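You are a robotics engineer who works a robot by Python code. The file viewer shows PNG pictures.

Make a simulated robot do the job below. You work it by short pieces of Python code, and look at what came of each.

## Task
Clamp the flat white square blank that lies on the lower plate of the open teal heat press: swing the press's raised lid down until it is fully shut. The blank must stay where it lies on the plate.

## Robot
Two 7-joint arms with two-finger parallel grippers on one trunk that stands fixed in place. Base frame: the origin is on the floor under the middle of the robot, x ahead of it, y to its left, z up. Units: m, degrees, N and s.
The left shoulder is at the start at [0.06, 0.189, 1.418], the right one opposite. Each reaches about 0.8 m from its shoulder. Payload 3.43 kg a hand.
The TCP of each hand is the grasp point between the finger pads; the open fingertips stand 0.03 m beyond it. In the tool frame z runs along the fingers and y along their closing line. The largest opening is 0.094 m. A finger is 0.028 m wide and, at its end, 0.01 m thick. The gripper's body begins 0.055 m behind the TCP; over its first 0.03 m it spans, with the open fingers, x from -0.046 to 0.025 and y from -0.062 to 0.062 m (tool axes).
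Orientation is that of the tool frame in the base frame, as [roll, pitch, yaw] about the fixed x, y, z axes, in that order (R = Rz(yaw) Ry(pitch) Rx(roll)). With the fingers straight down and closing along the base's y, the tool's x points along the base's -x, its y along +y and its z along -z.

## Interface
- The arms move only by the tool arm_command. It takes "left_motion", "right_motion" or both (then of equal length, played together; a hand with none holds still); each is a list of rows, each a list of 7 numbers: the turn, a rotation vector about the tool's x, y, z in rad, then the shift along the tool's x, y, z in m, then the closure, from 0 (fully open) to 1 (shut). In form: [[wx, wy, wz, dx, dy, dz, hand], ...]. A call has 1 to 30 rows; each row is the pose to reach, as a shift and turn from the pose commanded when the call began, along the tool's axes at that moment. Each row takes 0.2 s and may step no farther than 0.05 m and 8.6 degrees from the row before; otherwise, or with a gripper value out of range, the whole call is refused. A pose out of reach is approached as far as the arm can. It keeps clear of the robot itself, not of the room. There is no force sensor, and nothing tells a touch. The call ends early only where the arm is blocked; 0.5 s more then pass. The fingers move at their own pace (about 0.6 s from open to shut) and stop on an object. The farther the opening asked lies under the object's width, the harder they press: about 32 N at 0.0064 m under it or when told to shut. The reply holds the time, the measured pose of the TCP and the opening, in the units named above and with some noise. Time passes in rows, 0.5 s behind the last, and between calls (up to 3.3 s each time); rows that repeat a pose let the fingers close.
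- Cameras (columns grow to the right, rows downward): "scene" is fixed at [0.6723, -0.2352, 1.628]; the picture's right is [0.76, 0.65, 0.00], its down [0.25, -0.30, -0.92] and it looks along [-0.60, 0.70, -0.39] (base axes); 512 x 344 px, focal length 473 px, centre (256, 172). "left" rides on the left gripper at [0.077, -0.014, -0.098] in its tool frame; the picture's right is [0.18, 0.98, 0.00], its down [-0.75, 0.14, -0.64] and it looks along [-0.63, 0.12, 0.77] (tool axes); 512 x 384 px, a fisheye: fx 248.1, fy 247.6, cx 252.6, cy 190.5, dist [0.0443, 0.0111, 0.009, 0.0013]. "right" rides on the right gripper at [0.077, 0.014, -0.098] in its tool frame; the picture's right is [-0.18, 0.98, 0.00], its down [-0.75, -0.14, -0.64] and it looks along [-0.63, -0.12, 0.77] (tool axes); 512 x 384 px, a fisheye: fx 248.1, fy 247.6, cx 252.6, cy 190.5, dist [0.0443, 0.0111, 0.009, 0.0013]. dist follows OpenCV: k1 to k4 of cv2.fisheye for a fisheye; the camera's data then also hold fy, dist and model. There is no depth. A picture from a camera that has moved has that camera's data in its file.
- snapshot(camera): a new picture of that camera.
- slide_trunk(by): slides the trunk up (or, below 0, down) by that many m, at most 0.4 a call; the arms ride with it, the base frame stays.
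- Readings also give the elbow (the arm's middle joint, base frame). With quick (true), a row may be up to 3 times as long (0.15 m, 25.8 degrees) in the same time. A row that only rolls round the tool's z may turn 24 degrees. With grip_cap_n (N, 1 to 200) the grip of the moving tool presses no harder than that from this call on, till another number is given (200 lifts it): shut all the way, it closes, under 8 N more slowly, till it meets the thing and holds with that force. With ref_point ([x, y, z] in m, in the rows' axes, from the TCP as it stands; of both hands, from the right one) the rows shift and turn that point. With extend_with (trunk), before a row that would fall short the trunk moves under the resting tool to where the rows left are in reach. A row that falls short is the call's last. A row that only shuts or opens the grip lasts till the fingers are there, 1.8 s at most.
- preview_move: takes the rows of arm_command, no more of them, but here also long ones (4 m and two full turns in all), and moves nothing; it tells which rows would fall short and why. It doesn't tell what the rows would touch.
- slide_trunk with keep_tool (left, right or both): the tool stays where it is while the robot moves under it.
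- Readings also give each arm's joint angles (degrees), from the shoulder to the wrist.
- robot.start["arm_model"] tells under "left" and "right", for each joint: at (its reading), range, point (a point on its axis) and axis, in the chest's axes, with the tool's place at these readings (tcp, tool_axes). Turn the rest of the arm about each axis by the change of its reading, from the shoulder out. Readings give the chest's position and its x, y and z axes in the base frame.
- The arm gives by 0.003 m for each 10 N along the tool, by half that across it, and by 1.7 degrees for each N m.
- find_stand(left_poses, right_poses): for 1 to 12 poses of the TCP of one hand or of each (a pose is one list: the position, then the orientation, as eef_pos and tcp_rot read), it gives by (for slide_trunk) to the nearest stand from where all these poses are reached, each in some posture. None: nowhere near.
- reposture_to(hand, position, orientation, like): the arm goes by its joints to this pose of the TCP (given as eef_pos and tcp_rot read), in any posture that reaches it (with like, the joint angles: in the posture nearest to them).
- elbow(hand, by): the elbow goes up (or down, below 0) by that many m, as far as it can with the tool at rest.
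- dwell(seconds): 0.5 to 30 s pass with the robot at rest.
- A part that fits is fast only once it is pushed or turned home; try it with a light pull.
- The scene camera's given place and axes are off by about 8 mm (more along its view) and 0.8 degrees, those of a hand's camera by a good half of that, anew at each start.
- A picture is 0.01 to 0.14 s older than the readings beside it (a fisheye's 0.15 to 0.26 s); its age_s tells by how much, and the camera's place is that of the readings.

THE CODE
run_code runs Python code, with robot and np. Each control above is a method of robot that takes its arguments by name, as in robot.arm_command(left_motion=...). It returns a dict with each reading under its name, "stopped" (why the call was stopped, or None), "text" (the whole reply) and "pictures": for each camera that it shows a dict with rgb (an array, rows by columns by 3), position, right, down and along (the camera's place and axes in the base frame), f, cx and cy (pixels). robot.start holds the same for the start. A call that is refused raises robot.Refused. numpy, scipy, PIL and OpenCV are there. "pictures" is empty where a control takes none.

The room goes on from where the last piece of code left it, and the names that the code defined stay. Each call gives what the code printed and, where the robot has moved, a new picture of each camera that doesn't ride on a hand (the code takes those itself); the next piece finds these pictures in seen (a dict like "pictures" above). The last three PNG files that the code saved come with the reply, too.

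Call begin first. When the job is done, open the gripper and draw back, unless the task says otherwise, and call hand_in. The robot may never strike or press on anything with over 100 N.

Request:
begin()

```text
The code runs in /workdir/runs/start0.
clock: 0.0
left_eef_pos: [0.0651, 0.4508, 1.3548]
left_tcp_rot: [-179.8, 0.0, -180.0]
left_grip_width: 0.0938
left_joint angles: [88.8, 1.6, 2.5, 132.4, 0.0, 43.5, -88.8]
left_elbow: [0.0612, 0.2378, 1.7343]
right_eef_pos: [0.2853, 0.0326, 1.3921]
right_tcp_rot: [-180.0, 0.0, -179.9]
right_grip_width: 0.0942
right_joint angles: [-44.3, 10.4, -6.1, 122.1, 0.1, 53.6, 44.2]
right_elbow: [0.1115, -0.1363, 1.7309]
trunk travel left (down, up): [-0.99, 0.0]
chest position: [0.0005, 0.0001, 1.4179]
chest axes: [[1.0, 0.0, 0.0], [0.0, 1.0, -0.0011], [0.0, 0.0011, 1.0]]
at 0 s; pictures: scene
```

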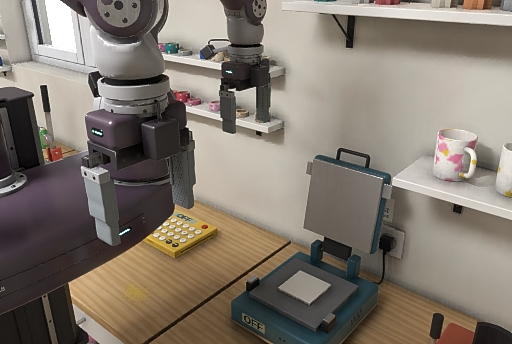

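```python
from PIL import Image
import json
print({k:(v if k not in('pictures','text') else None) for k,v in robot.start.items()})
def save(p,name,s=2):
    im=Image.fromarray(p['rgb']); im=im.resize((im.width*s,im.height*s),Image.LANCZOS); im.save(name)
for c in ['left','right']:
    r=robot.snapshot(camera=c)
    p=r['pictures'][c]
    print({k:v for k,v in p.items() if k!='rgb'})
    save(p,c+'.png')
save(robot.start['pictures']['scene'],'scene.png',3)
print({k:v for k,v in robot.start['pictures']['scene'].items() if k!='rgb'})
```

```text
{'stopped': None, 'text': None, 'clock': 0.0, 'left_eef_pos': [0.0651, 0.4508, 1.3548], 'left_tcp_rot': [-179.8, 0.0, -180.0], 'left_grip_width': 0.0938, 'left_joint angles': [88.8, 1.6, 2.5, 132.4, 0.0, 43.5, -88.8], 'left_elbow': [0.0612, 0.2378, 1.7343], 'right_eef_pos': [0.2853, 0.0326, 1.3921], 'right_tcp_rot': [-180.0, 0.0, -179.9], 'right_grip_width': 0.0942, 'right_joint angles': [-44.3, 10.4, -6.1, 122.1, 0.1, 53.6, 44.2], 'right_elbow': [0.1115, -0.1363, 1.7309], 'trunk travel left (down, up)': [-0.99, 0.0], 'chest position': [0.0005, 0.0001, 1.4179], 'chest axes': [[1.0, 0.0, 0.0], [0.0, 1.0, -0.0011], [0.0, 0.0011, 1.0]], 'pictures': None, 'arm_model': {'left': {'at': [88.81, 1.61, 2.55, 132.37, -0.03, 43.48, -88.77], 'range': [[-129.0, 129.0], [-18.0, 155.0], [-26.0, 95.0], [2.0, 147.0], [-164.0, 164.0], [-115.0, 55.0], [-172.0, 172.0]], 'point': [[0.06, 0.1873, -0.0994], [0.06, 0.1872, 0.0006], [0.06, 0.1915, 0.1593], [0.061, 0.2374, 0.3152], [0.0628, 0.3222, 0.2763], [0.0654, 0.4488, 0.143], [0.0654, 0.4489, 0.073]], 'axis': [[0.0, -0.0011, 1.0], [-0.9998, 0.0207, 0.0], [-0.9998, 0.0207, 0.0], [-0.9998, 0.0207, 0.0], [-0.0143, -0.6887, 0.7249], [-0.9998, 0.0211, 0.0003], [0.0003, -0.001, 1.0]], 'slides': [False, False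, False, False, False, False, False], 'tcp': [0.0653, 0.449, -0.062], 'tool_axes': [[-1.0, -0.0003, 0.0003], [-0.0003, 1.0, 0.001], [-0.0003, 0.001, -1.0]]}, 'right': {'at': [-44.34, 10.39, -6.14, 122.08, 0.07, 53.62, 44.23], 'range': [[-129.0, 129.0], [-18.0, 155.0], [-26.0, 95.0], [2.0, 147.0], [-164.0, 164.0], [-115.0, 55.0], [-172.0, 172.0]], 'point': [[0.06, -0.1903, -0.0998], [0.06, -0.1904, 0.0002], [0.0804, -0.1706, 0.1564], [0.1136, -0.1384, 0.3122], [0.1781, -0.0753, 0.2889], [0.2841, 0.0284, 0.18], [0.2841, 0.0286, 0.11]], 'axis': [[0.0, 0.0011, -1.0], [-0.6989, 0.7152, 0.0008], [-0.6989, 0.7152, 0.0008], [-0.6989, 0.7152, 0.0008], [0.5762, 0.5637, -0.5918], [-0.6984, 0.7157, 0.0018], [-0.0001, 0.0025, -1.0]], 'slides': [False, False, False, False, False, False, False], 'tcp': [0.2841, 0.0289, -0.025], 'tool_axes': [[-1.0, -0.0011, 0.0001], [-0.0011, 1.0, 0.0025], [-0.0001, 0.0025, -1.0]]}}}
{'position': array([-0.0108,  0.4375,  1.4533]), 'right': array([-1.843e-01,  9.828e-01, -8.000e-04]), 'down': array([0.7536, 0.1419, 0.6419]), 'along': array([ 0.6309,  0.1177, -0.7669]), 'f': 248.1, 'cx': 252.6, 'cy': 190.5, 'fy': 247.6, 'dist': array([0.0443, 0.0111, 0.009 , 0.0013]), 'model': 'fisheye', 'age_s': 0.224}
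{'position': array([0.207 , 0.0471, 1.4893]), 'right': array([ 1.844e-01,  9.828e-01, -5.000e-04]), 'down': array([ 0.7538, -0.141 ,  0.6418]), 'along': array([ 0.6307, -0.1187, -0.7669]), 'f': 248.1, 'cx': 252.6, 'cy': 190.5, 'fy': 247.6, 'dist': array([0.0443, 0.0111, 0.009 , 0.0013]), 'model': 'fisheye', 'age_s': 0.18}
{'position': array([ 0.6723, -0.2352,  1.628 ]), 'right': array([0.7617, 0.6479, 0.    ]), 'down': array([ 0.2547, -0.2995, -0.9195]), 'along': array([-0.5957,  0.7004, -0.3932]), 'f': 472.6, 'cx': 256.0, 'cy': 172.0, 'age_s': 0.087}
at 0 s; pictures: left.png, right.png, scene.png
```

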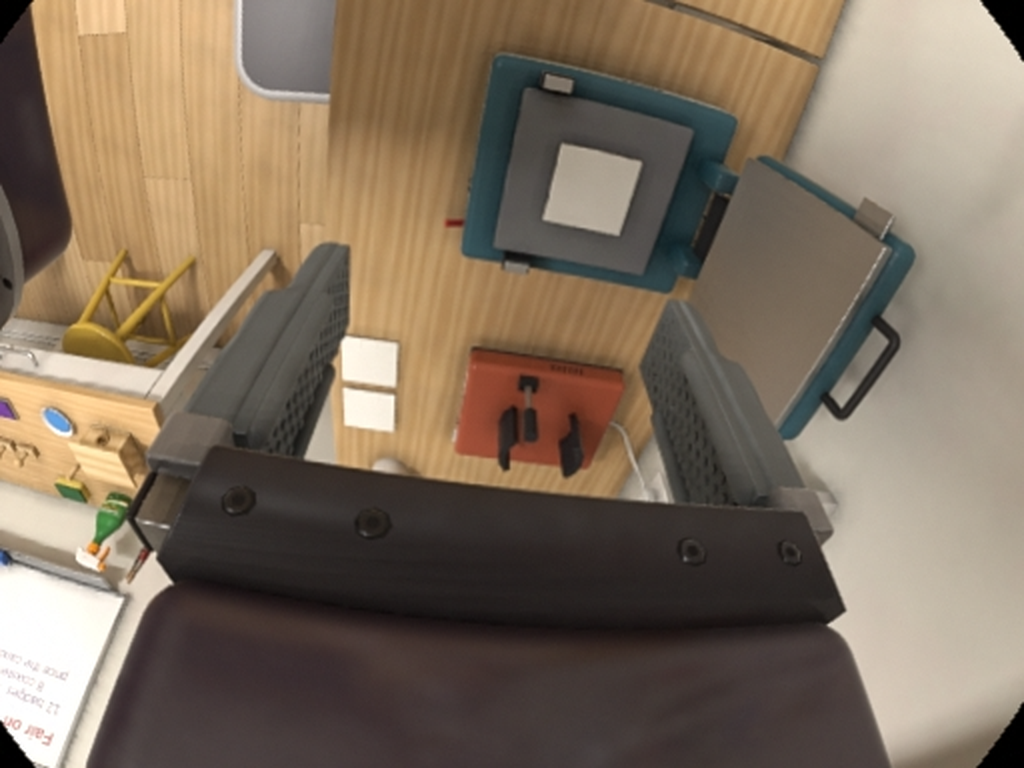

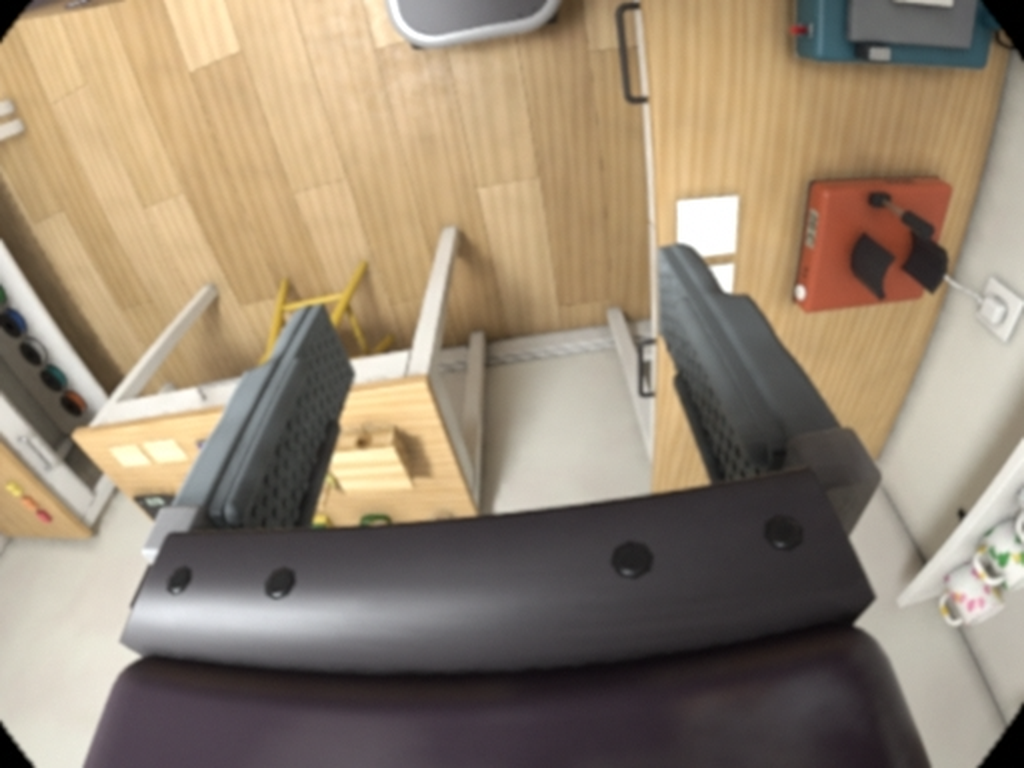

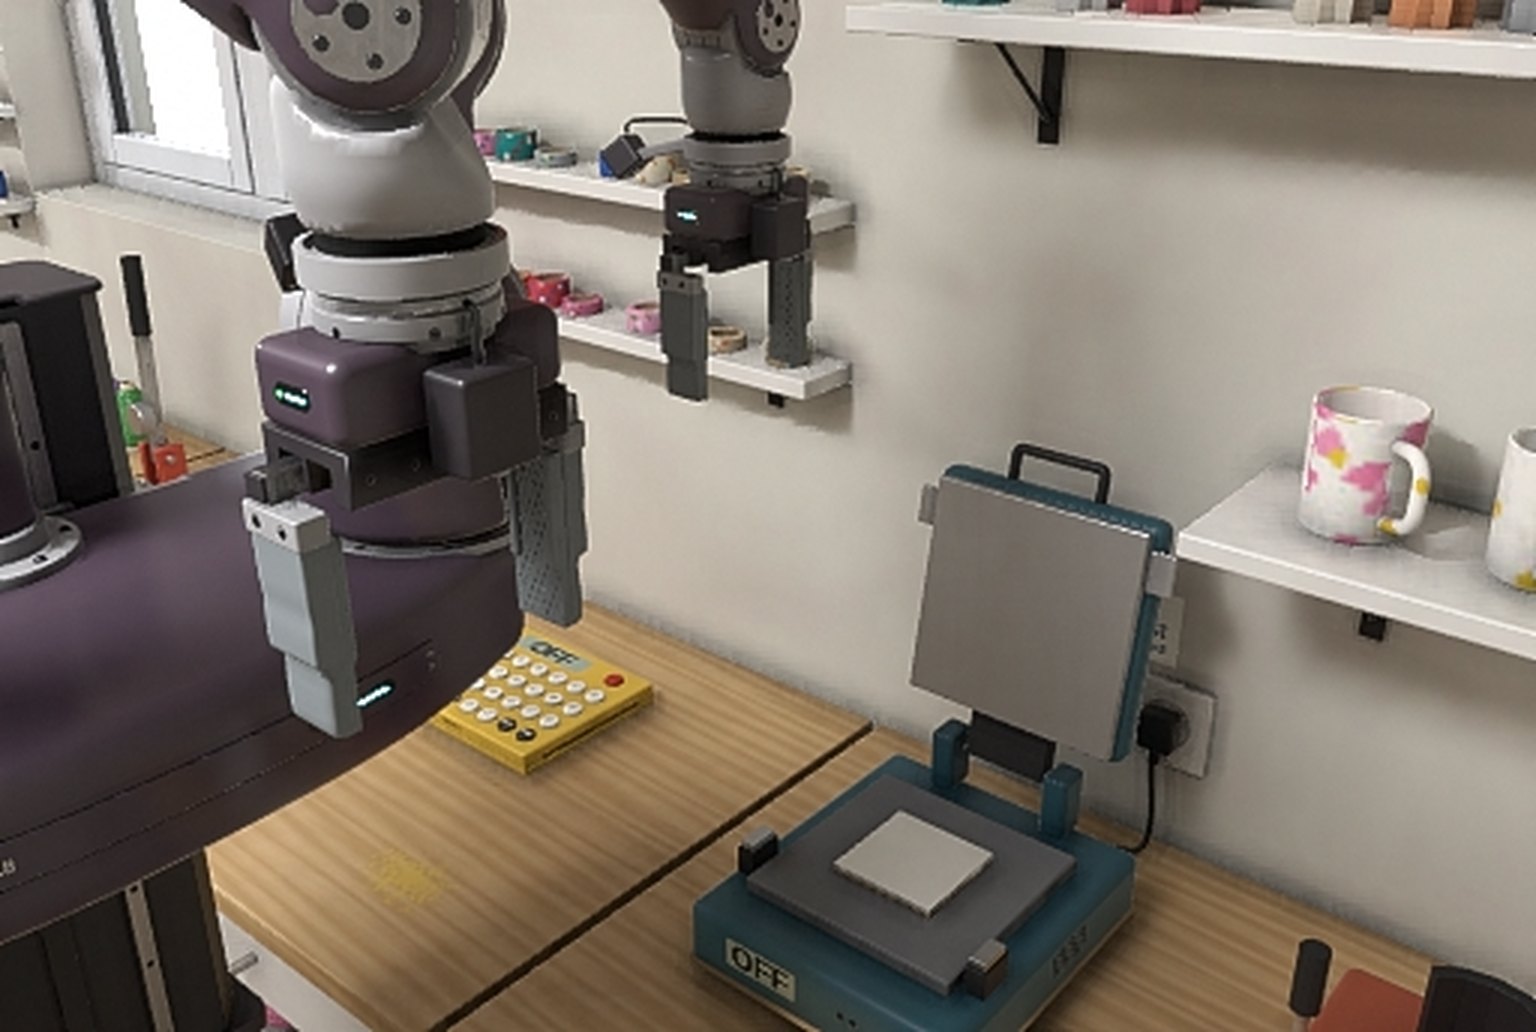

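```python
import cv2
from scipy.spatial.transform import Rotation as Rot
np.set_printoptions(precision=4,suppress=True)
def camR(p): return np.array([p['right'],p['down'],p['along']]).T
def ray(p,u,v):
    if p.get('model')=='fisheye':
        K=np.array([[p['f'],0,p['cx']],[0,p['fy'],p['cy']],[0,0,1]])
        x=(u-p['cx'])/p['f'];y=(v-p['cy'])/p['fy']; td=np.hypot(x,y);k=p['dist'];t=td
        for _ in range(30):
            f=t*(1+k[0]*t**2+k[1]*t**4+k[2]*t**6+k[3]*t**8)-td
            t-=f/(1+3*k[0]*t**2+5*k[1]*t**4+7*k[2]*t**6+9*k[3]*t**8)
        d=np.array([np.sin(t)*x/td,np.sin(t)*y/td,np.cos(t)])
    else:
        d=np.array([(u-p['cx'])/p['f'],(v-p['cy'])/p['f'],1])
    d=camR(p)@d
    return np.array(p['position']),d/np.linalg.norm(d)
def proj(p,X):
    c=camR(p).T@(np.array(X)-p['position'])
    if p.get('model')=='fisheye':
        r=np.hypot(c[0],c[1]);t=np.arctan2(r,c[2]);k=p['dist']
        td=t*(1+k[0]*t**2+k[1]*t**4+k[2]*t**6+k[3]*t**8)
        return np.array([p['cx']+p['f']*td*c[0]/r,p['cy']+p['fy']*td*c[1]/r])
    return np.array([p['cx']+p['f']*c[0]/c[2],p['cy']+p['f']*c[1]/c[2]])
def tri(obs):
    A=np.zeros((3,3));b=np.zeros(3);rs=[ray(p,u,v) for p,u,v in obs]
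    for o,d in rs:
        M=np.eye(3)-np.outer(d,d);A+=M;b+=M@o
    X=np.linalg.solve(A,b)
    return X,[round(float(np.linalg.norm(np.cross(X-o,d))),4) for o,d in rs]
def px(p,u,v,s): return (p,(u+.5)/s-.5,(v+.5)/s-.5)
S0=robot.start['pictures']['scene']
L0=robot.snapshot(camera='left')['pictures']['left']
pts={'b--':((834,863),(562,143)),'b-+':((899,810),(641,161)),'b++':((993,855),(620,236)),'b+-':((930,915),(543,219)),
'p--':((748,879),(525,88)),'p-+':((886,773),(693,129)),'p++':((1075,858),(643,274)),'p+-':((947,984),(494,248)),
'h-top':((1019,450),(895,338)),'h+top':((1105,469),(843,415)),'h-b':((1014,477),(877,320)),'h+b':((1101,500),(826,398)),
'lid-top':((941,476),(888,249)),'lid+top':((1150,532),(779,428)),'lid-bot':((910,684),(752,160))}
for k,(a,b) in pts.items():
    print(k,*tri([px(S0,*a,3),px(L0,*b,2)]))
def crop(p,name,box,s=6):
    im=Image.fromarray(p['rgb']).crop(box); im.resize((im.width*s,im.height*s),Image.BICUBIC).save(name)
crop(S0,'c1.png',(220,135,420,344),5)
crop(L0,'c2.png',(210,10,470,240),5)
```

```text
b-- [0.0971 0.5193 0.9168] [0.0022, 0.0022]
b-+ [0.0965 0.6086 0.9198] [0.0033, 0.0033]
b++ [0.1895 0.6124 0.9158] [0.0024, 0.0024]
b+- [0.1899 0.52   0.9119] [0.003, 0.003]
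p-- [0.0483 0.4694 0.9062] [0.0018, 0.0018]
p-+ [0.0475 0.6573 0.9116] [0.0035, 0.0035]
p++ [0.237  0.6614 0.9068] [0.0039, 0.0039]
p+- [0.2394 0.4712 0.9056] [0.0024, 0.0024]
h-top [0.1039 0.7542 1.2052] [0.0053, 0.0053]
h+top [0.1825 0.7569 1.2061] [0.006, 0.006]
h-b [0.1033 0.7506 1.1824] [0.0045, 0.0045]
h+b [0.1846 0.7521 1.1822] [0.0047, 0.0047]
lid-top [0.0488 0.7228 1.1792] [0.003, 0.003]
lid+top [0.2353 0.7379 1.1716] [0.0062, 0.0062]
lid-bot [0.0483 0.6935 0.9893] [0.0003, 0.0003]
at 0 s; pictures: c1.png, c2.png
```

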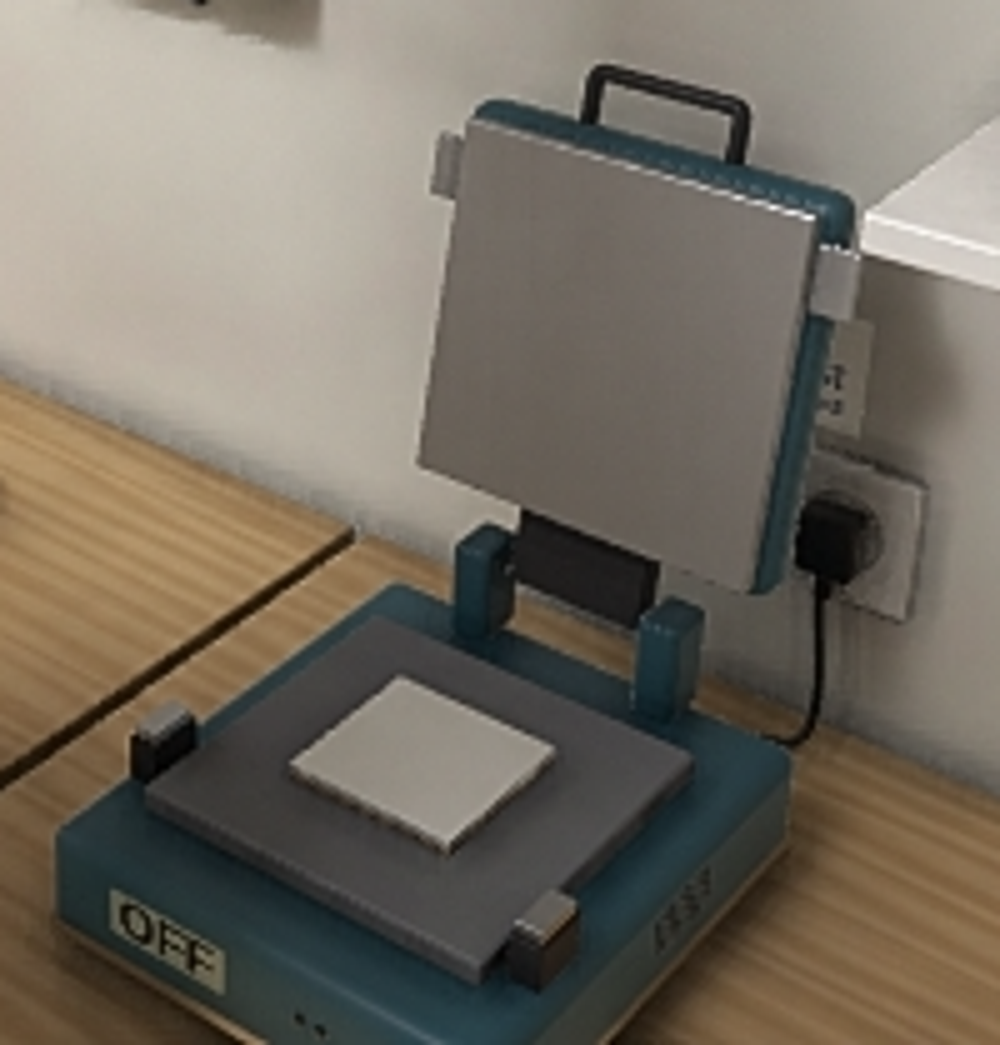

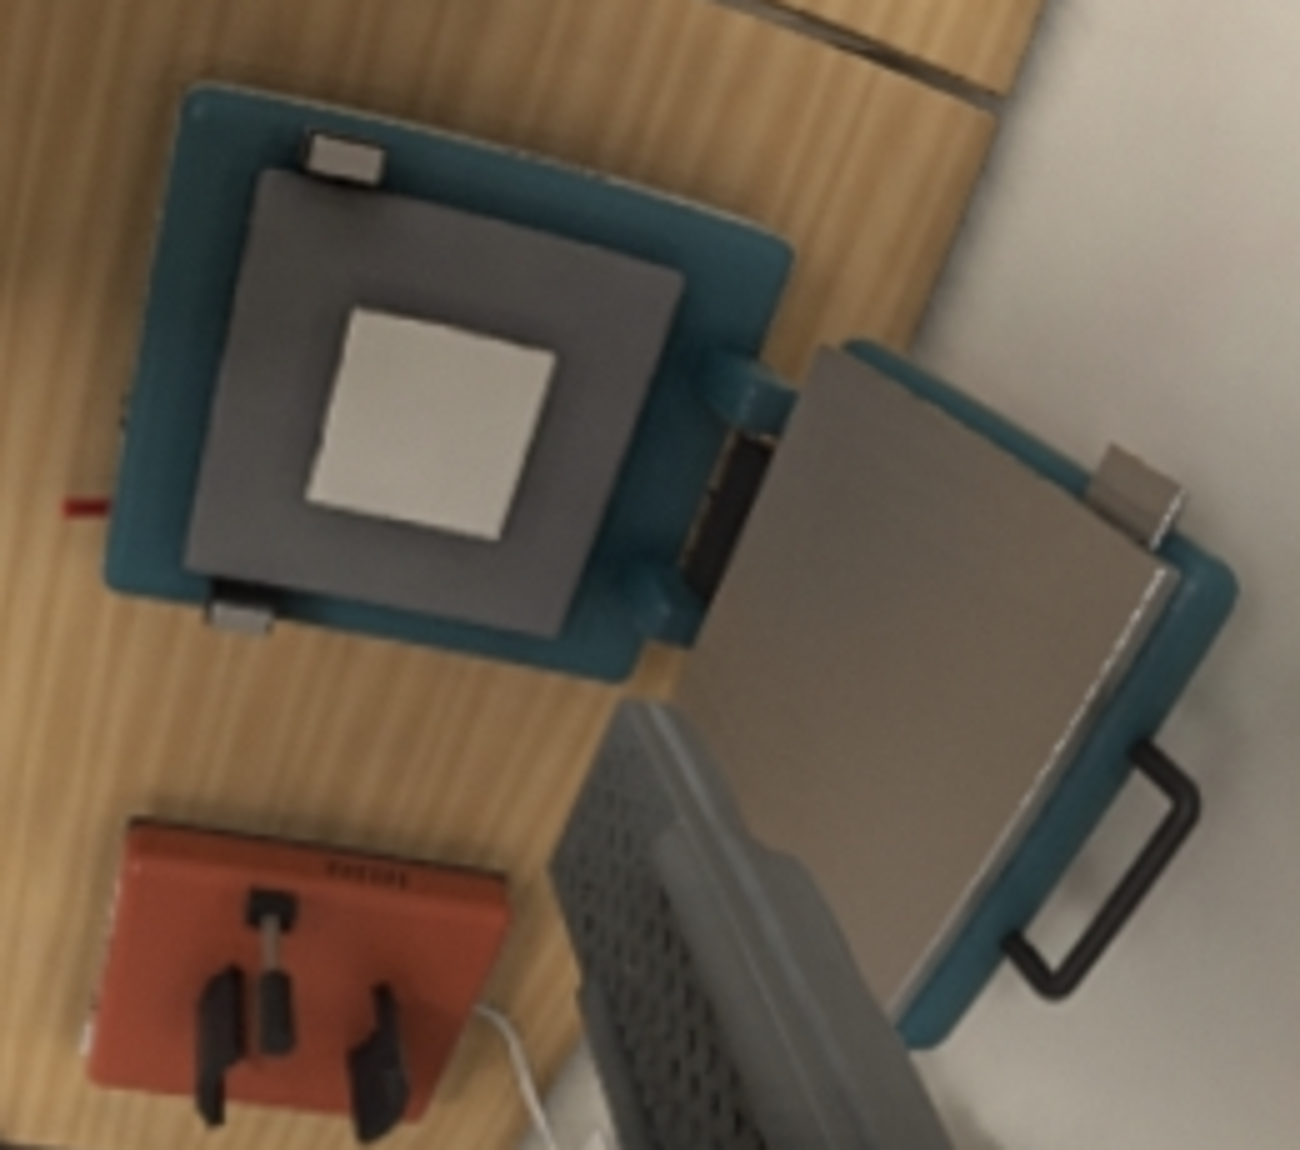

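```python
def onplane(p,u,v,ax,val):
    o,d=ray(p,u,v);return o+d*(val-o[ax])/d[ax]
print('table seam end',tri([px(S0,872,724,3),px(L0,820,60,2)]))
for n,(u,v) in {'upper shelf wall corner':(848,28),'bracket bot':(1047,143),'bracket top':(1052,50),'mug shelf wall corner':(1272,467),'socket':(1215,695),'small shelf':(850,385)}.items():
    print(n,[onplane(*px(S0,u,v,3),1,y) for y in (0.78,0.82)])
state={}
def upd(r):
    state['r']=r
    return r
upd(robot.start)
def pose(h='left',r=None):
    r=r or state['r']
    return np.array(r[h+'_eef_pos']),Rot.from_euler('xyz',r[h+'_tcp_rot'],degrees=True)
cmd={'p':np.array([0.0653,0.4505,1.355]),'R':Rot.from_euler('xyz',[180,0,180],degrees=True),'g':0.0}
cmd['p'],cmd['R']=pose()
def Rt(tilt):  # fingers down, tilted toward +y by tilt degrees
    return Rot.from_euler('x',tilt,degrees=True)*Rot.from_euler('xyz',[180,0,180],degrees=True)
def rows_for(poses,g):
    p0,R0=cmd['p'],cmd['R'];rows=[]
    for i,(p,R) in enumerate(poses):
        rows.append(list((R0.inv()*R).as_rotvec())+list(R0.inv().apply(p-p0))+[g[i] if hasattr(g,'__len__') else g])
    return [[float(x) for x in r] for r in rows]
def play(poses,g=None,**kw):
    if g is None:g=cmd['g']
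    r=upd(robot.arm_command(left_motion=rows_for(poses,g),**kw))
    cmd['p'],cmd['R']=poses[-1];cmd['g']=g[-1] if hasattr(g,'__len__') else g
    p,R=pose()
    print('stopped',r['stopped'],'pos',p,'err',p-cmd['p'],'roterr',np.degrees((R*cmd['R'].inv()).as_rotvec()),'w',r['left_grip_width'],'q',r['left_joint angles'],'elb',r['left_elbow'],'t',r['clock'])
    if r['stopped']: print(r['text'])
    return r
def line(p,R,step=0.025,astep=5):
    p=np.array(p,float);p0,R0=cmd['p'],cmd['R'];w=(R0.inv()*R).as_rotvec()
    n=int(max(1,np.ceil(np.linalg.norm(p-p0)/step),np.ceil(np.degrees(np.linalg.norm(w))/astep)))
    return [(p0+(p-p0)*k/n,R0*Rot.from_rotvec(w*k/n)) for k in range(1,n+1)]
def go(p,R,g=None,step=0.025,astep=5,**kw): return play(line(p,R,step,astep),g,**kw)
def snap(c='left'): return robot.snapshot(camera=c)['pictures'][c]
print(robot.preview_move(left_motion=rows_for(line([0.143,0.55,1.28],Rt(25)),0))['text'])
```

```text
table seam end (array([-0.0848,  0.8209,  0.8349]), [0.0018, 0.0018])
upper shelf wall corner [array([-0.1027,  0.78  ,  1.536 ]), array([-0.1332,  0.82  ,  1.5324])]
bracket bot [array([0.0972, 0.78  , 1.4593]), array([0.0745, 0.82  , 1.4526])]
bracket top [array([0.0954, 0.78  , 1.5292]), array([0.0727, 0.82  , 1.5253])]
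mug shelf wall corner [array([0.3114, 0.78  , 1.2387]), array([0.2972, 0.82  , 1.2234])]
socket [array([0.2926, 0.78  , 1.0321]), array([0.2777, 0.82  , 1.0087])]
small shelf [array([-0.0916,  0.78  ,  1.22  ]), array([-0.1218,  0.82  ,  1.2039])]
every row is in reach
at 0 s; pictures: scene
```

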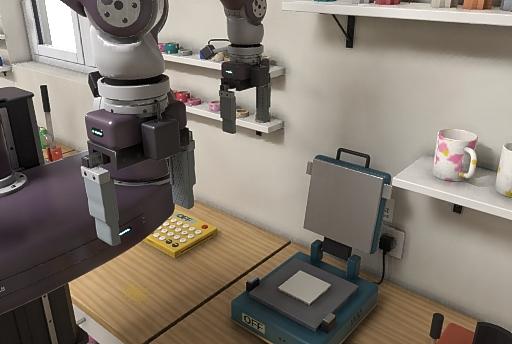

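```python
go([0.143,0.55,1.28],Rt(25))
L1=snap();save(L1,'l1.png')
go([0.10,0.50,1.12],Rt(40))
L2=snap();save(L2,'l2.png')
```

```text
stopped None pos [0.1422 0.5518 1.2815] err [-0.0008  0.0018  0.0015] roterr [ 0.3    -0.0003 -0.1   ] w 0.0938 q [73.3, -0.1, 35.9, 114.2, -51.5, 8.9, -23.8] elb [0.0971, 0.303, 1.6837] t 2.5
stopped None pos [0.1028 0.5023 1.1284] err [0.0028 0.0023 0.0084] roterr [-0.701   0.2976  0.4018] w 0.0938 q [75.9, -9.2, 94.0, 91.5, -163.9, 35.9, 87.9] elb [0.0917, 0.3219, 1.5553] t 4.4
at 4 s; pictures: scene, l1.png, l2.png
```

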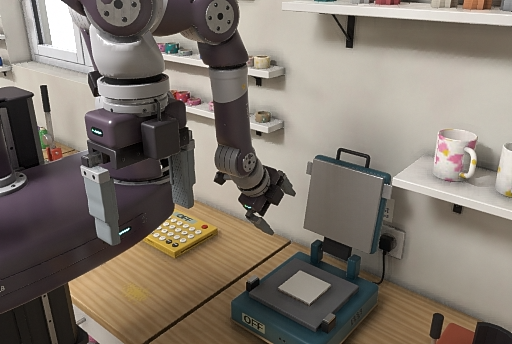

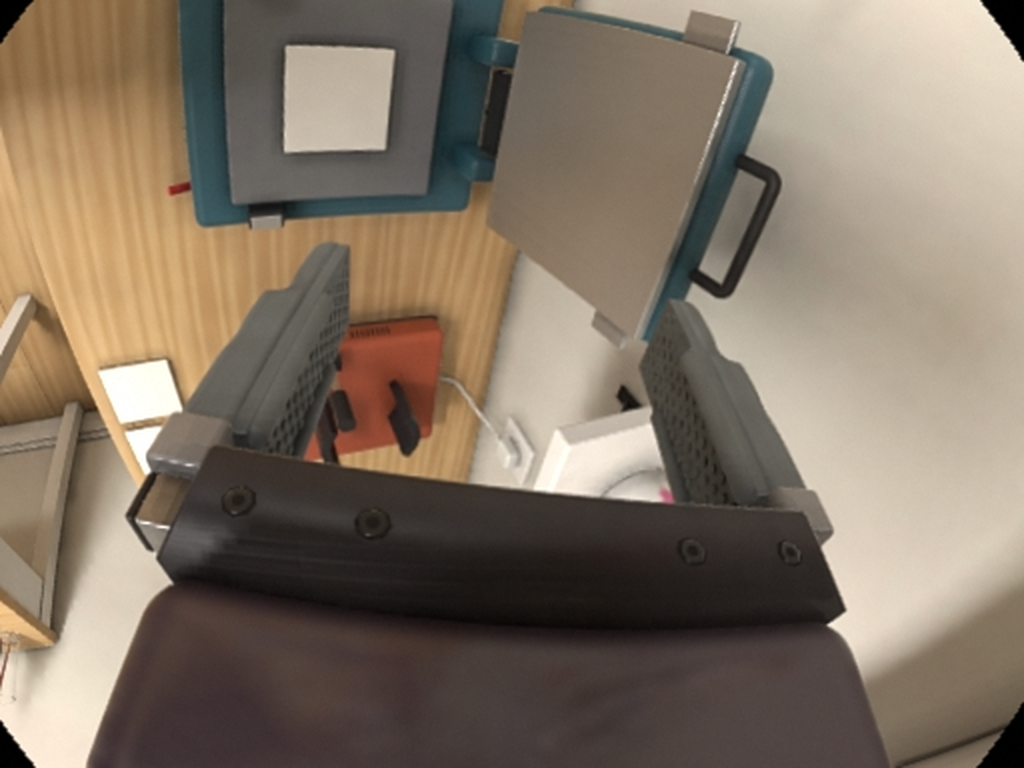

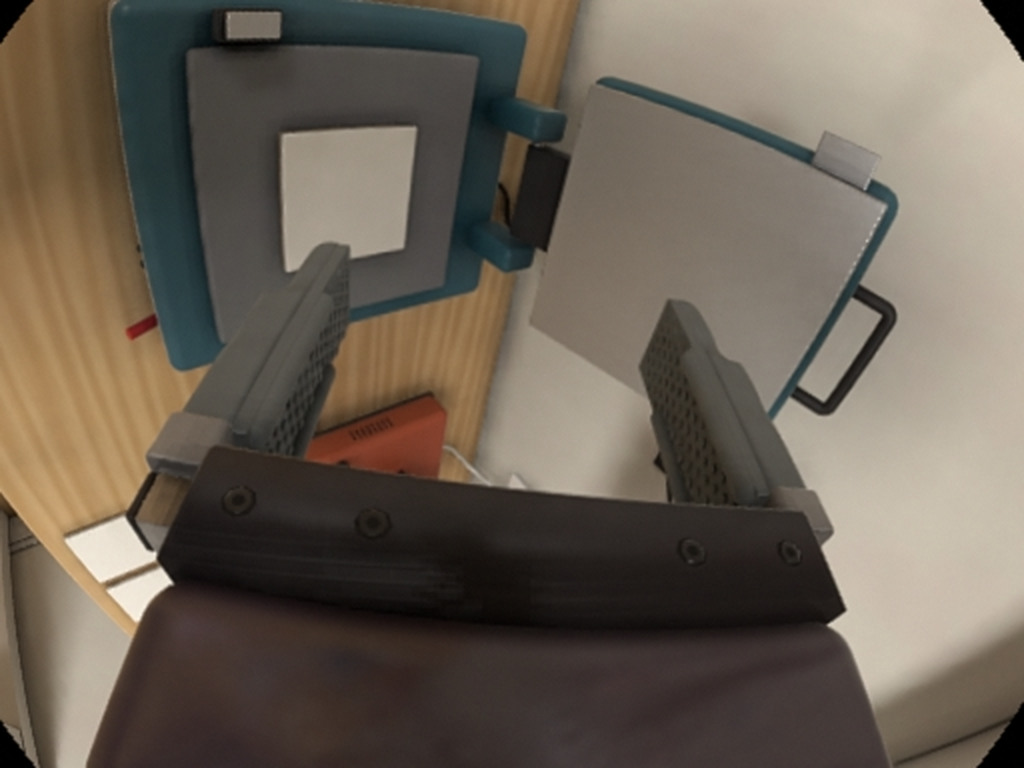

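```python
crop(L1,'c1.png',(130,0,400,180),5)
crop(L2,'c2.png',(220,20,460,220),6)
crop(L2,'c3.png',(50,0,300,200),6)
for L in (L1,L2): print({k:v for k,v in L.items() if k!='rgb'})
print(state['r']['text'])
```

```text
{'position': array([0.0667, 0.4968, 1.3659]), 'right': array([-0.1806,  0.8888,  0.4213]), 'down': array([ 0.7531, -0.1506,  0.6404]), 'along': array([ 0.6327,  0.4329, -0.6421]), 'f': 248.1, 'cx': 252.6, 'cy': 190.5, 'fy': 247.6, 'dist': array([0.0443, 0.0111, 0.009 , 0.0013]), 'model': 'fisheye', 'age_s': 0.2}
{'position': array([0.028 , 0.4289, 1.1964]), 'right': array([-0.1856,  0.7585,  0.6247]), 'down': array([ 0.7586, -0.2935,  0.5818]), 'along': array([ 0.6246,  0.5819, -0.521 ]), 'f': 248.1, 'cx': 252.6, 'cy': 190.5, 'fy': 247.6, 'dist': array([0.0443, 0.0111, 0.009 , 0.0013]), 'model': 'fisheye', 'age_s': 0.197}
clock: 4.4
left_eef_pos: [0.1028, 0.5023, 1.1284]
left_tcp_rot: [140.7, -0.3, -179.6]
left_grip_width: 0.0938
left_joint angles: [75.9, -9.2, 94.0, 91.5, -163.9, 35.9, 87.9]
left_elbow: [0.0917, 0.3219, 1.5553]
left hand out of reach, approached as far as the arm can: row 7 (row 7: joint 3, 5 at its end (1 is at the shoulder); short by 0.009 m and 1.0 degrees)
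right_eef_pos: [0.2843, 0.0317, 1.3924]
right_tcp_rot: [-180.0, 0.0, -179.9]
right_grip_width: 0.0942
right_joint angles: [-44.3, 10.9, -7.0, 122.6, 0.0, 53.5, 44.3]
right_elbow: [0.113, -0.137, 1.7286]
left joints allow a turn about the tool's z of: [260.0, -80.0]
trunk travel left (down, up): [-0.99, 0.0]
chest position: [0.0004, -0.0003, 1.4184]
chest axes: [[1.0, 0.0, 0.0], [0.0, 1.0, -0.0008], [0.0, 0.0008, 1.0]]
at 4 s; pictures: c1.png, c2.png, c3.png
```

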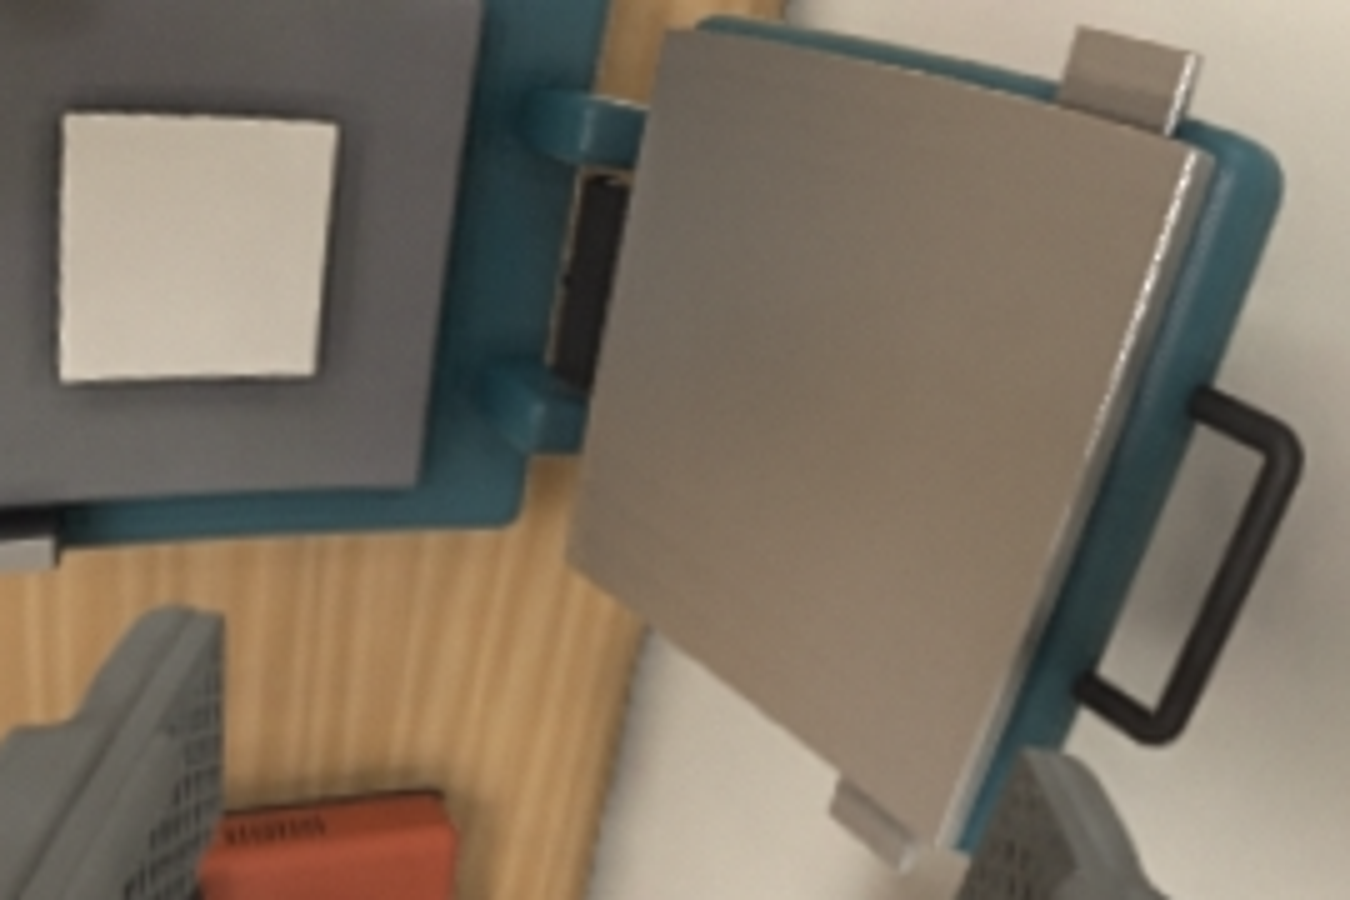

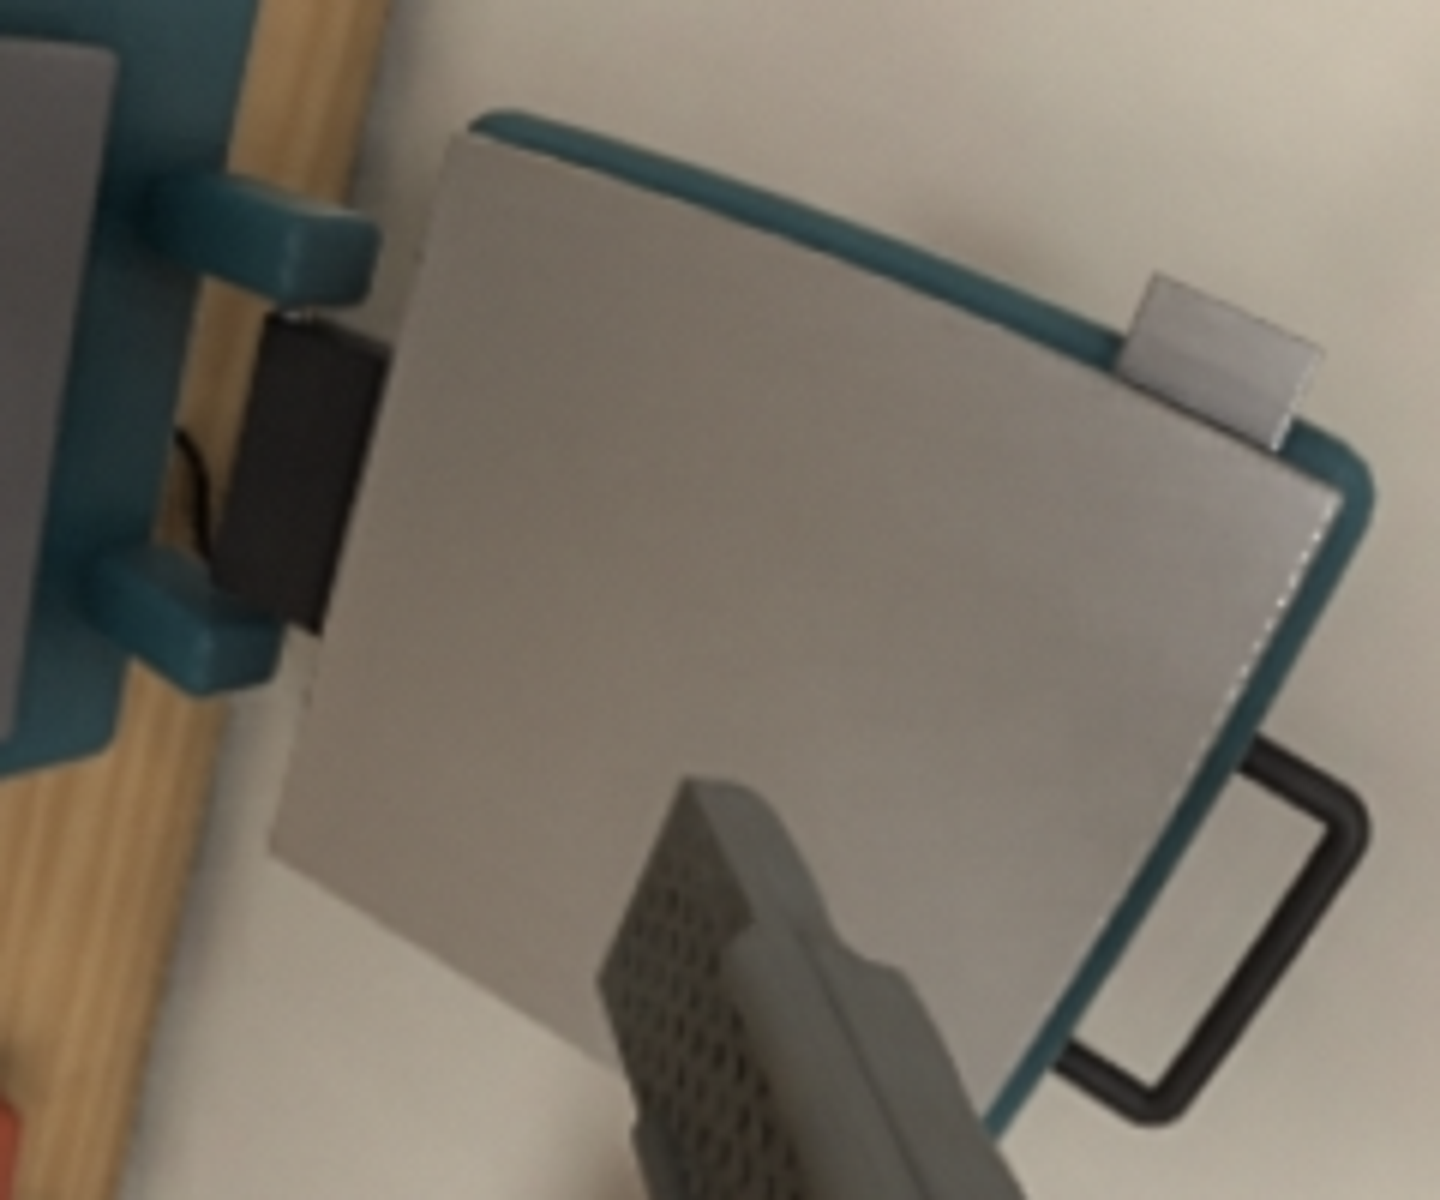

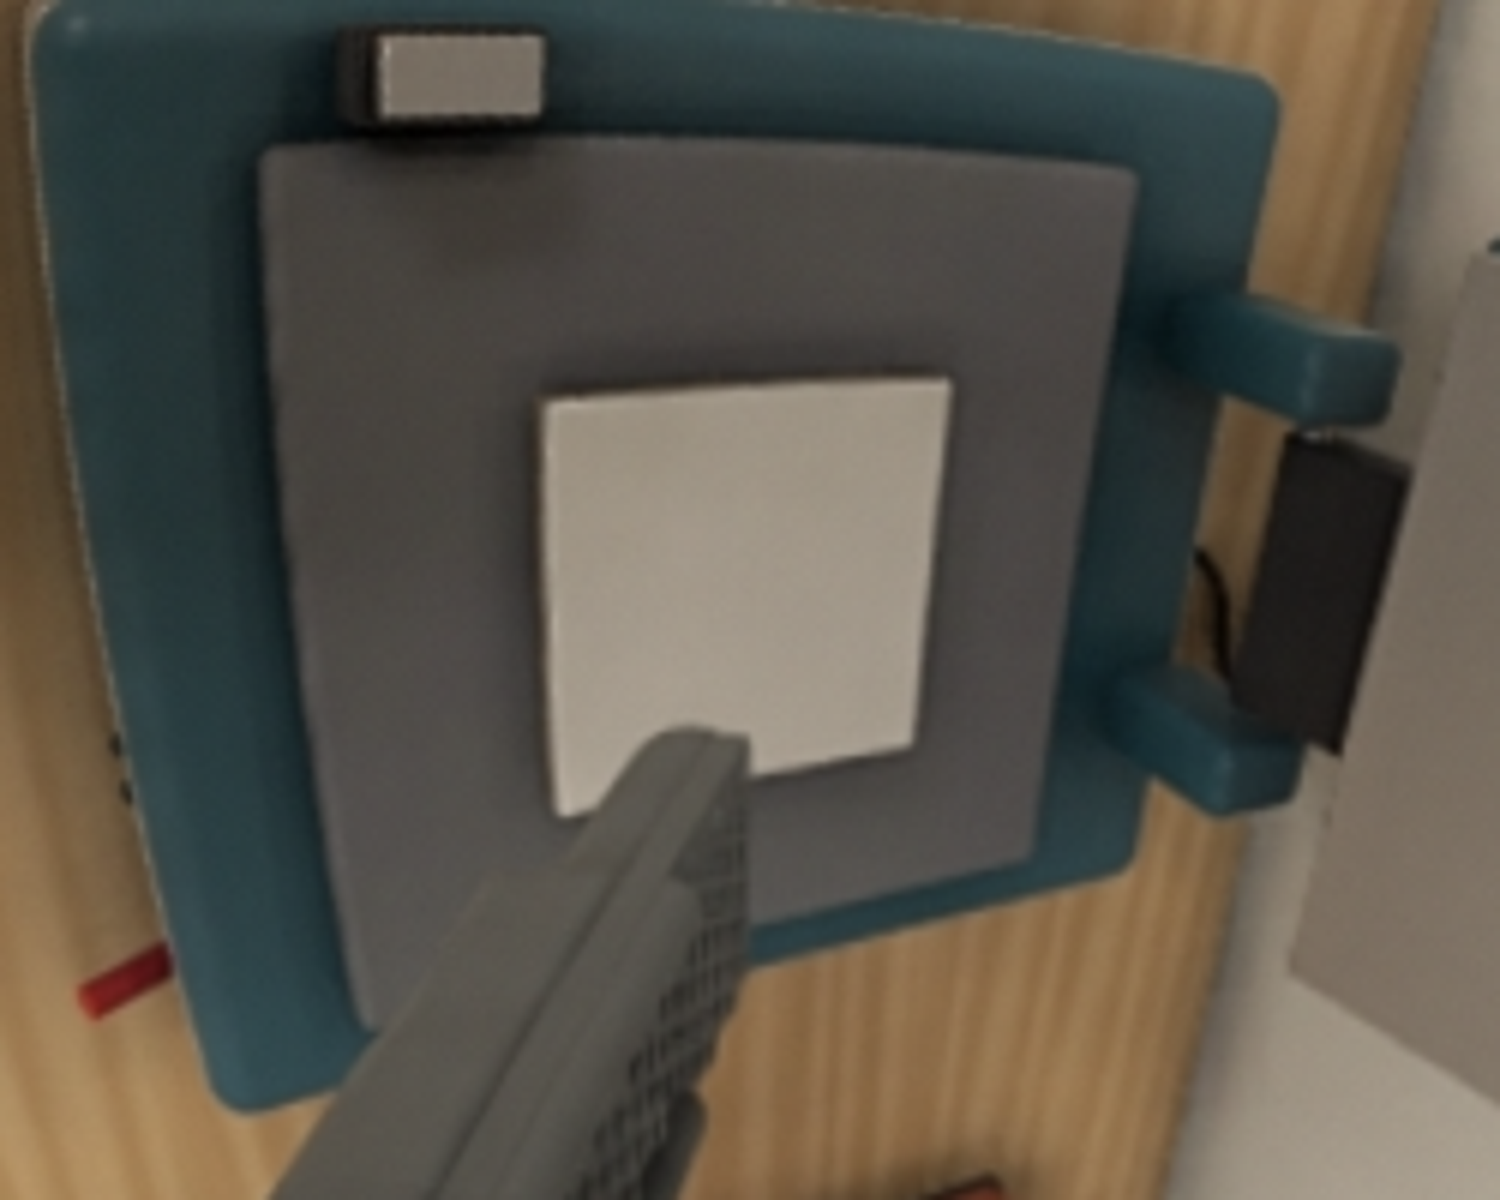

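```python
from scipy.optimize import least_squares
CR={'A':(S0,220,135,5),'B':(L0,210,10,5),'C':(L1,130,0,5),'D':(L2,220,20,6),'E':(L2,50,0,6)}
O={
'b--':dict(A=(290,765),B=(354,309),C=(65,114),E=(548,402)),
'b-+':dict(A=(399,675),B=(555,354),C=(337,125),E=(949,379)),
'b++':dict(A=(556,750),B=(498,539),C=(316,374),E=(912,745)),
'b+-':dict(A=(450,849),B=(306,498),C=(62,381),E=(560,817)),
'p--':dict(A=(146,790),B=(263,171),E=(264,150)),
'p-+':dict(A=(378,614),B=(685,273),E=(1137,171)),
'p++':dict(A=(693,758),B=(556,636),C=(416,485),E=(1030,856)),
'p+-':dict(A=(482,967),B=(186,568)),
'lid-top':dict(A=(468,122),B=(1165,568),C=(1194,151),D=(1338,496)),
'lid-bot':dict(A=(418,462),B=(822,347),C=(666,33),D=(456,133)),
'lid+bot':dict(C=(567,560),D=(270,850),A=(745,592)),
'lid+top':dict(A=(812,217),C=(935,848)),
'h-top':dict(A=(598,73),B=(1188,800),C=(1287,449),D=(1352,820)),
'h+top':dict(A=(742,106),B=(1055,987),C=(1160,728),D=(1155,1108)),
'h-b':dict(A=(590,122),B=(1137,750),C=(1198,400)),
'h+b':dict(A=(735,162),B=(1010,940),C=(1083,687)),
'pin-':dict(A=(511,569),D=(292,316)),
'tab-top':dict(B=(1184,492),C=(1194,56),D=(1322,350)),
'tab-bot':dict(B=(1112,445),C=(1080,27),D=(1156,274)),
'catch1':dict(B=(312,134),E=(380,36),A=(135,726)),
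'catch2':dict(B=(384,148),E=(545,36),A=(174,701)),
'catch3':dict(B=(378,182),E=(541,115),A=(194,712)),
'switch':dict(B=(68,509),E=(88,1003)),
}
def obs(k,uv):
    p,x0,y0,s=CR[k];return p,x0+(uv[0]+.5)/s-.5,y0+(uv[1]+.5)/s-.5
def adj(p,d):
    R=camR(p);q=dict(p);q['position']=p['position']+R@d[:3];R2=R@Rot.from_rotvec(d[3:]).as_matrix()
    q['right'],q['down'],q['along']=R2.T;return q
def bundle():
    names=list(O);X0=np.array([tri([obs(k,uv) for k,uv in O[n].items()])[0] for n in names])
    def res(z):
        ds,dl=z[:6],z[6:12];X=z[12:].reshape(-1,3);out=[]
        cams={k:adj(v[0],dl if v[0].get('model') else ds) for k,v in CR.items()}
        for n,x in zip(names,X):
            for k,uv in O[n].items():
                p,u,v=obs(k,uv);out+=list((proj(cams[k],x)-[u,v])/0.6)
        out+=list(ds[:3]/0.006)+list(ds[3:]/0.01)+list(dl[:3]/0.003)+list(dl[3:]/0.006)
        return np.array(out)
    s=least_squares(res,np.r_[np.zeros(12),X0.ravel()],loss='soft_l1')
    print('rms',np.sqrt(np.mean(s.fun**2)),s.x[:12])
    return dict(zip(names,s.x[12:].reshape(-1,3))),s.x[:6],s.x[6:12]
P,ds,dl=bundle()
for k,v in P.items():print(k,v)
```

```text
rms 0.5252710186101492 [-0.0006  0.0014 -0.0241 -0.0136  0.0041  0.0079 -0.0025 -0.0007 -0.001
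 -0.005   0.0021 -0.0004]
b-- [0.103  0.5204 0.8887]
b-+ [0.1026 0.6158 0.8894]
b++ [0.1997 0.6172 0.8881]
b+- [0.2001 0.5204 0.8877]
p-- [0.0514 0.4679 0.8789]
p-+ [0.0507 0.6681 0.8782]
p++ [0.2505 0.668  0.8783]
p+- [0.2511 0.4703 0.879 ]
lid-top [0.0514 0.7381 1.1566]
lid-bot [0.0522 0.7028 0.961 ]
lid+bot [0.2517 0.7041 0.9596]
lid+top [0.251  0.7358 1.1583]
h-top [0.1101 0.7694 1.1885]
h+top [0.1925 0.7698 1.1881]
h-b [0.1093 0.7649 1.1619]
h+b [0.1944 0.7645 1.1624]
pin- [0.1105 0.712  0.913 ]
tab-top [0.0291 0.7453 1.1411]
tab-bot [0.0289 0.7396 1.1072]
catch1 [0.0308 0.4851 0.8986]
catch2 [0.0305 0.5155 0.8965]
catch3 [0.045  0.5156 0.8964]
switch [0.2439 0.4043 0.8438]
at 4 s; pictures: none, as the robot has not moved
```

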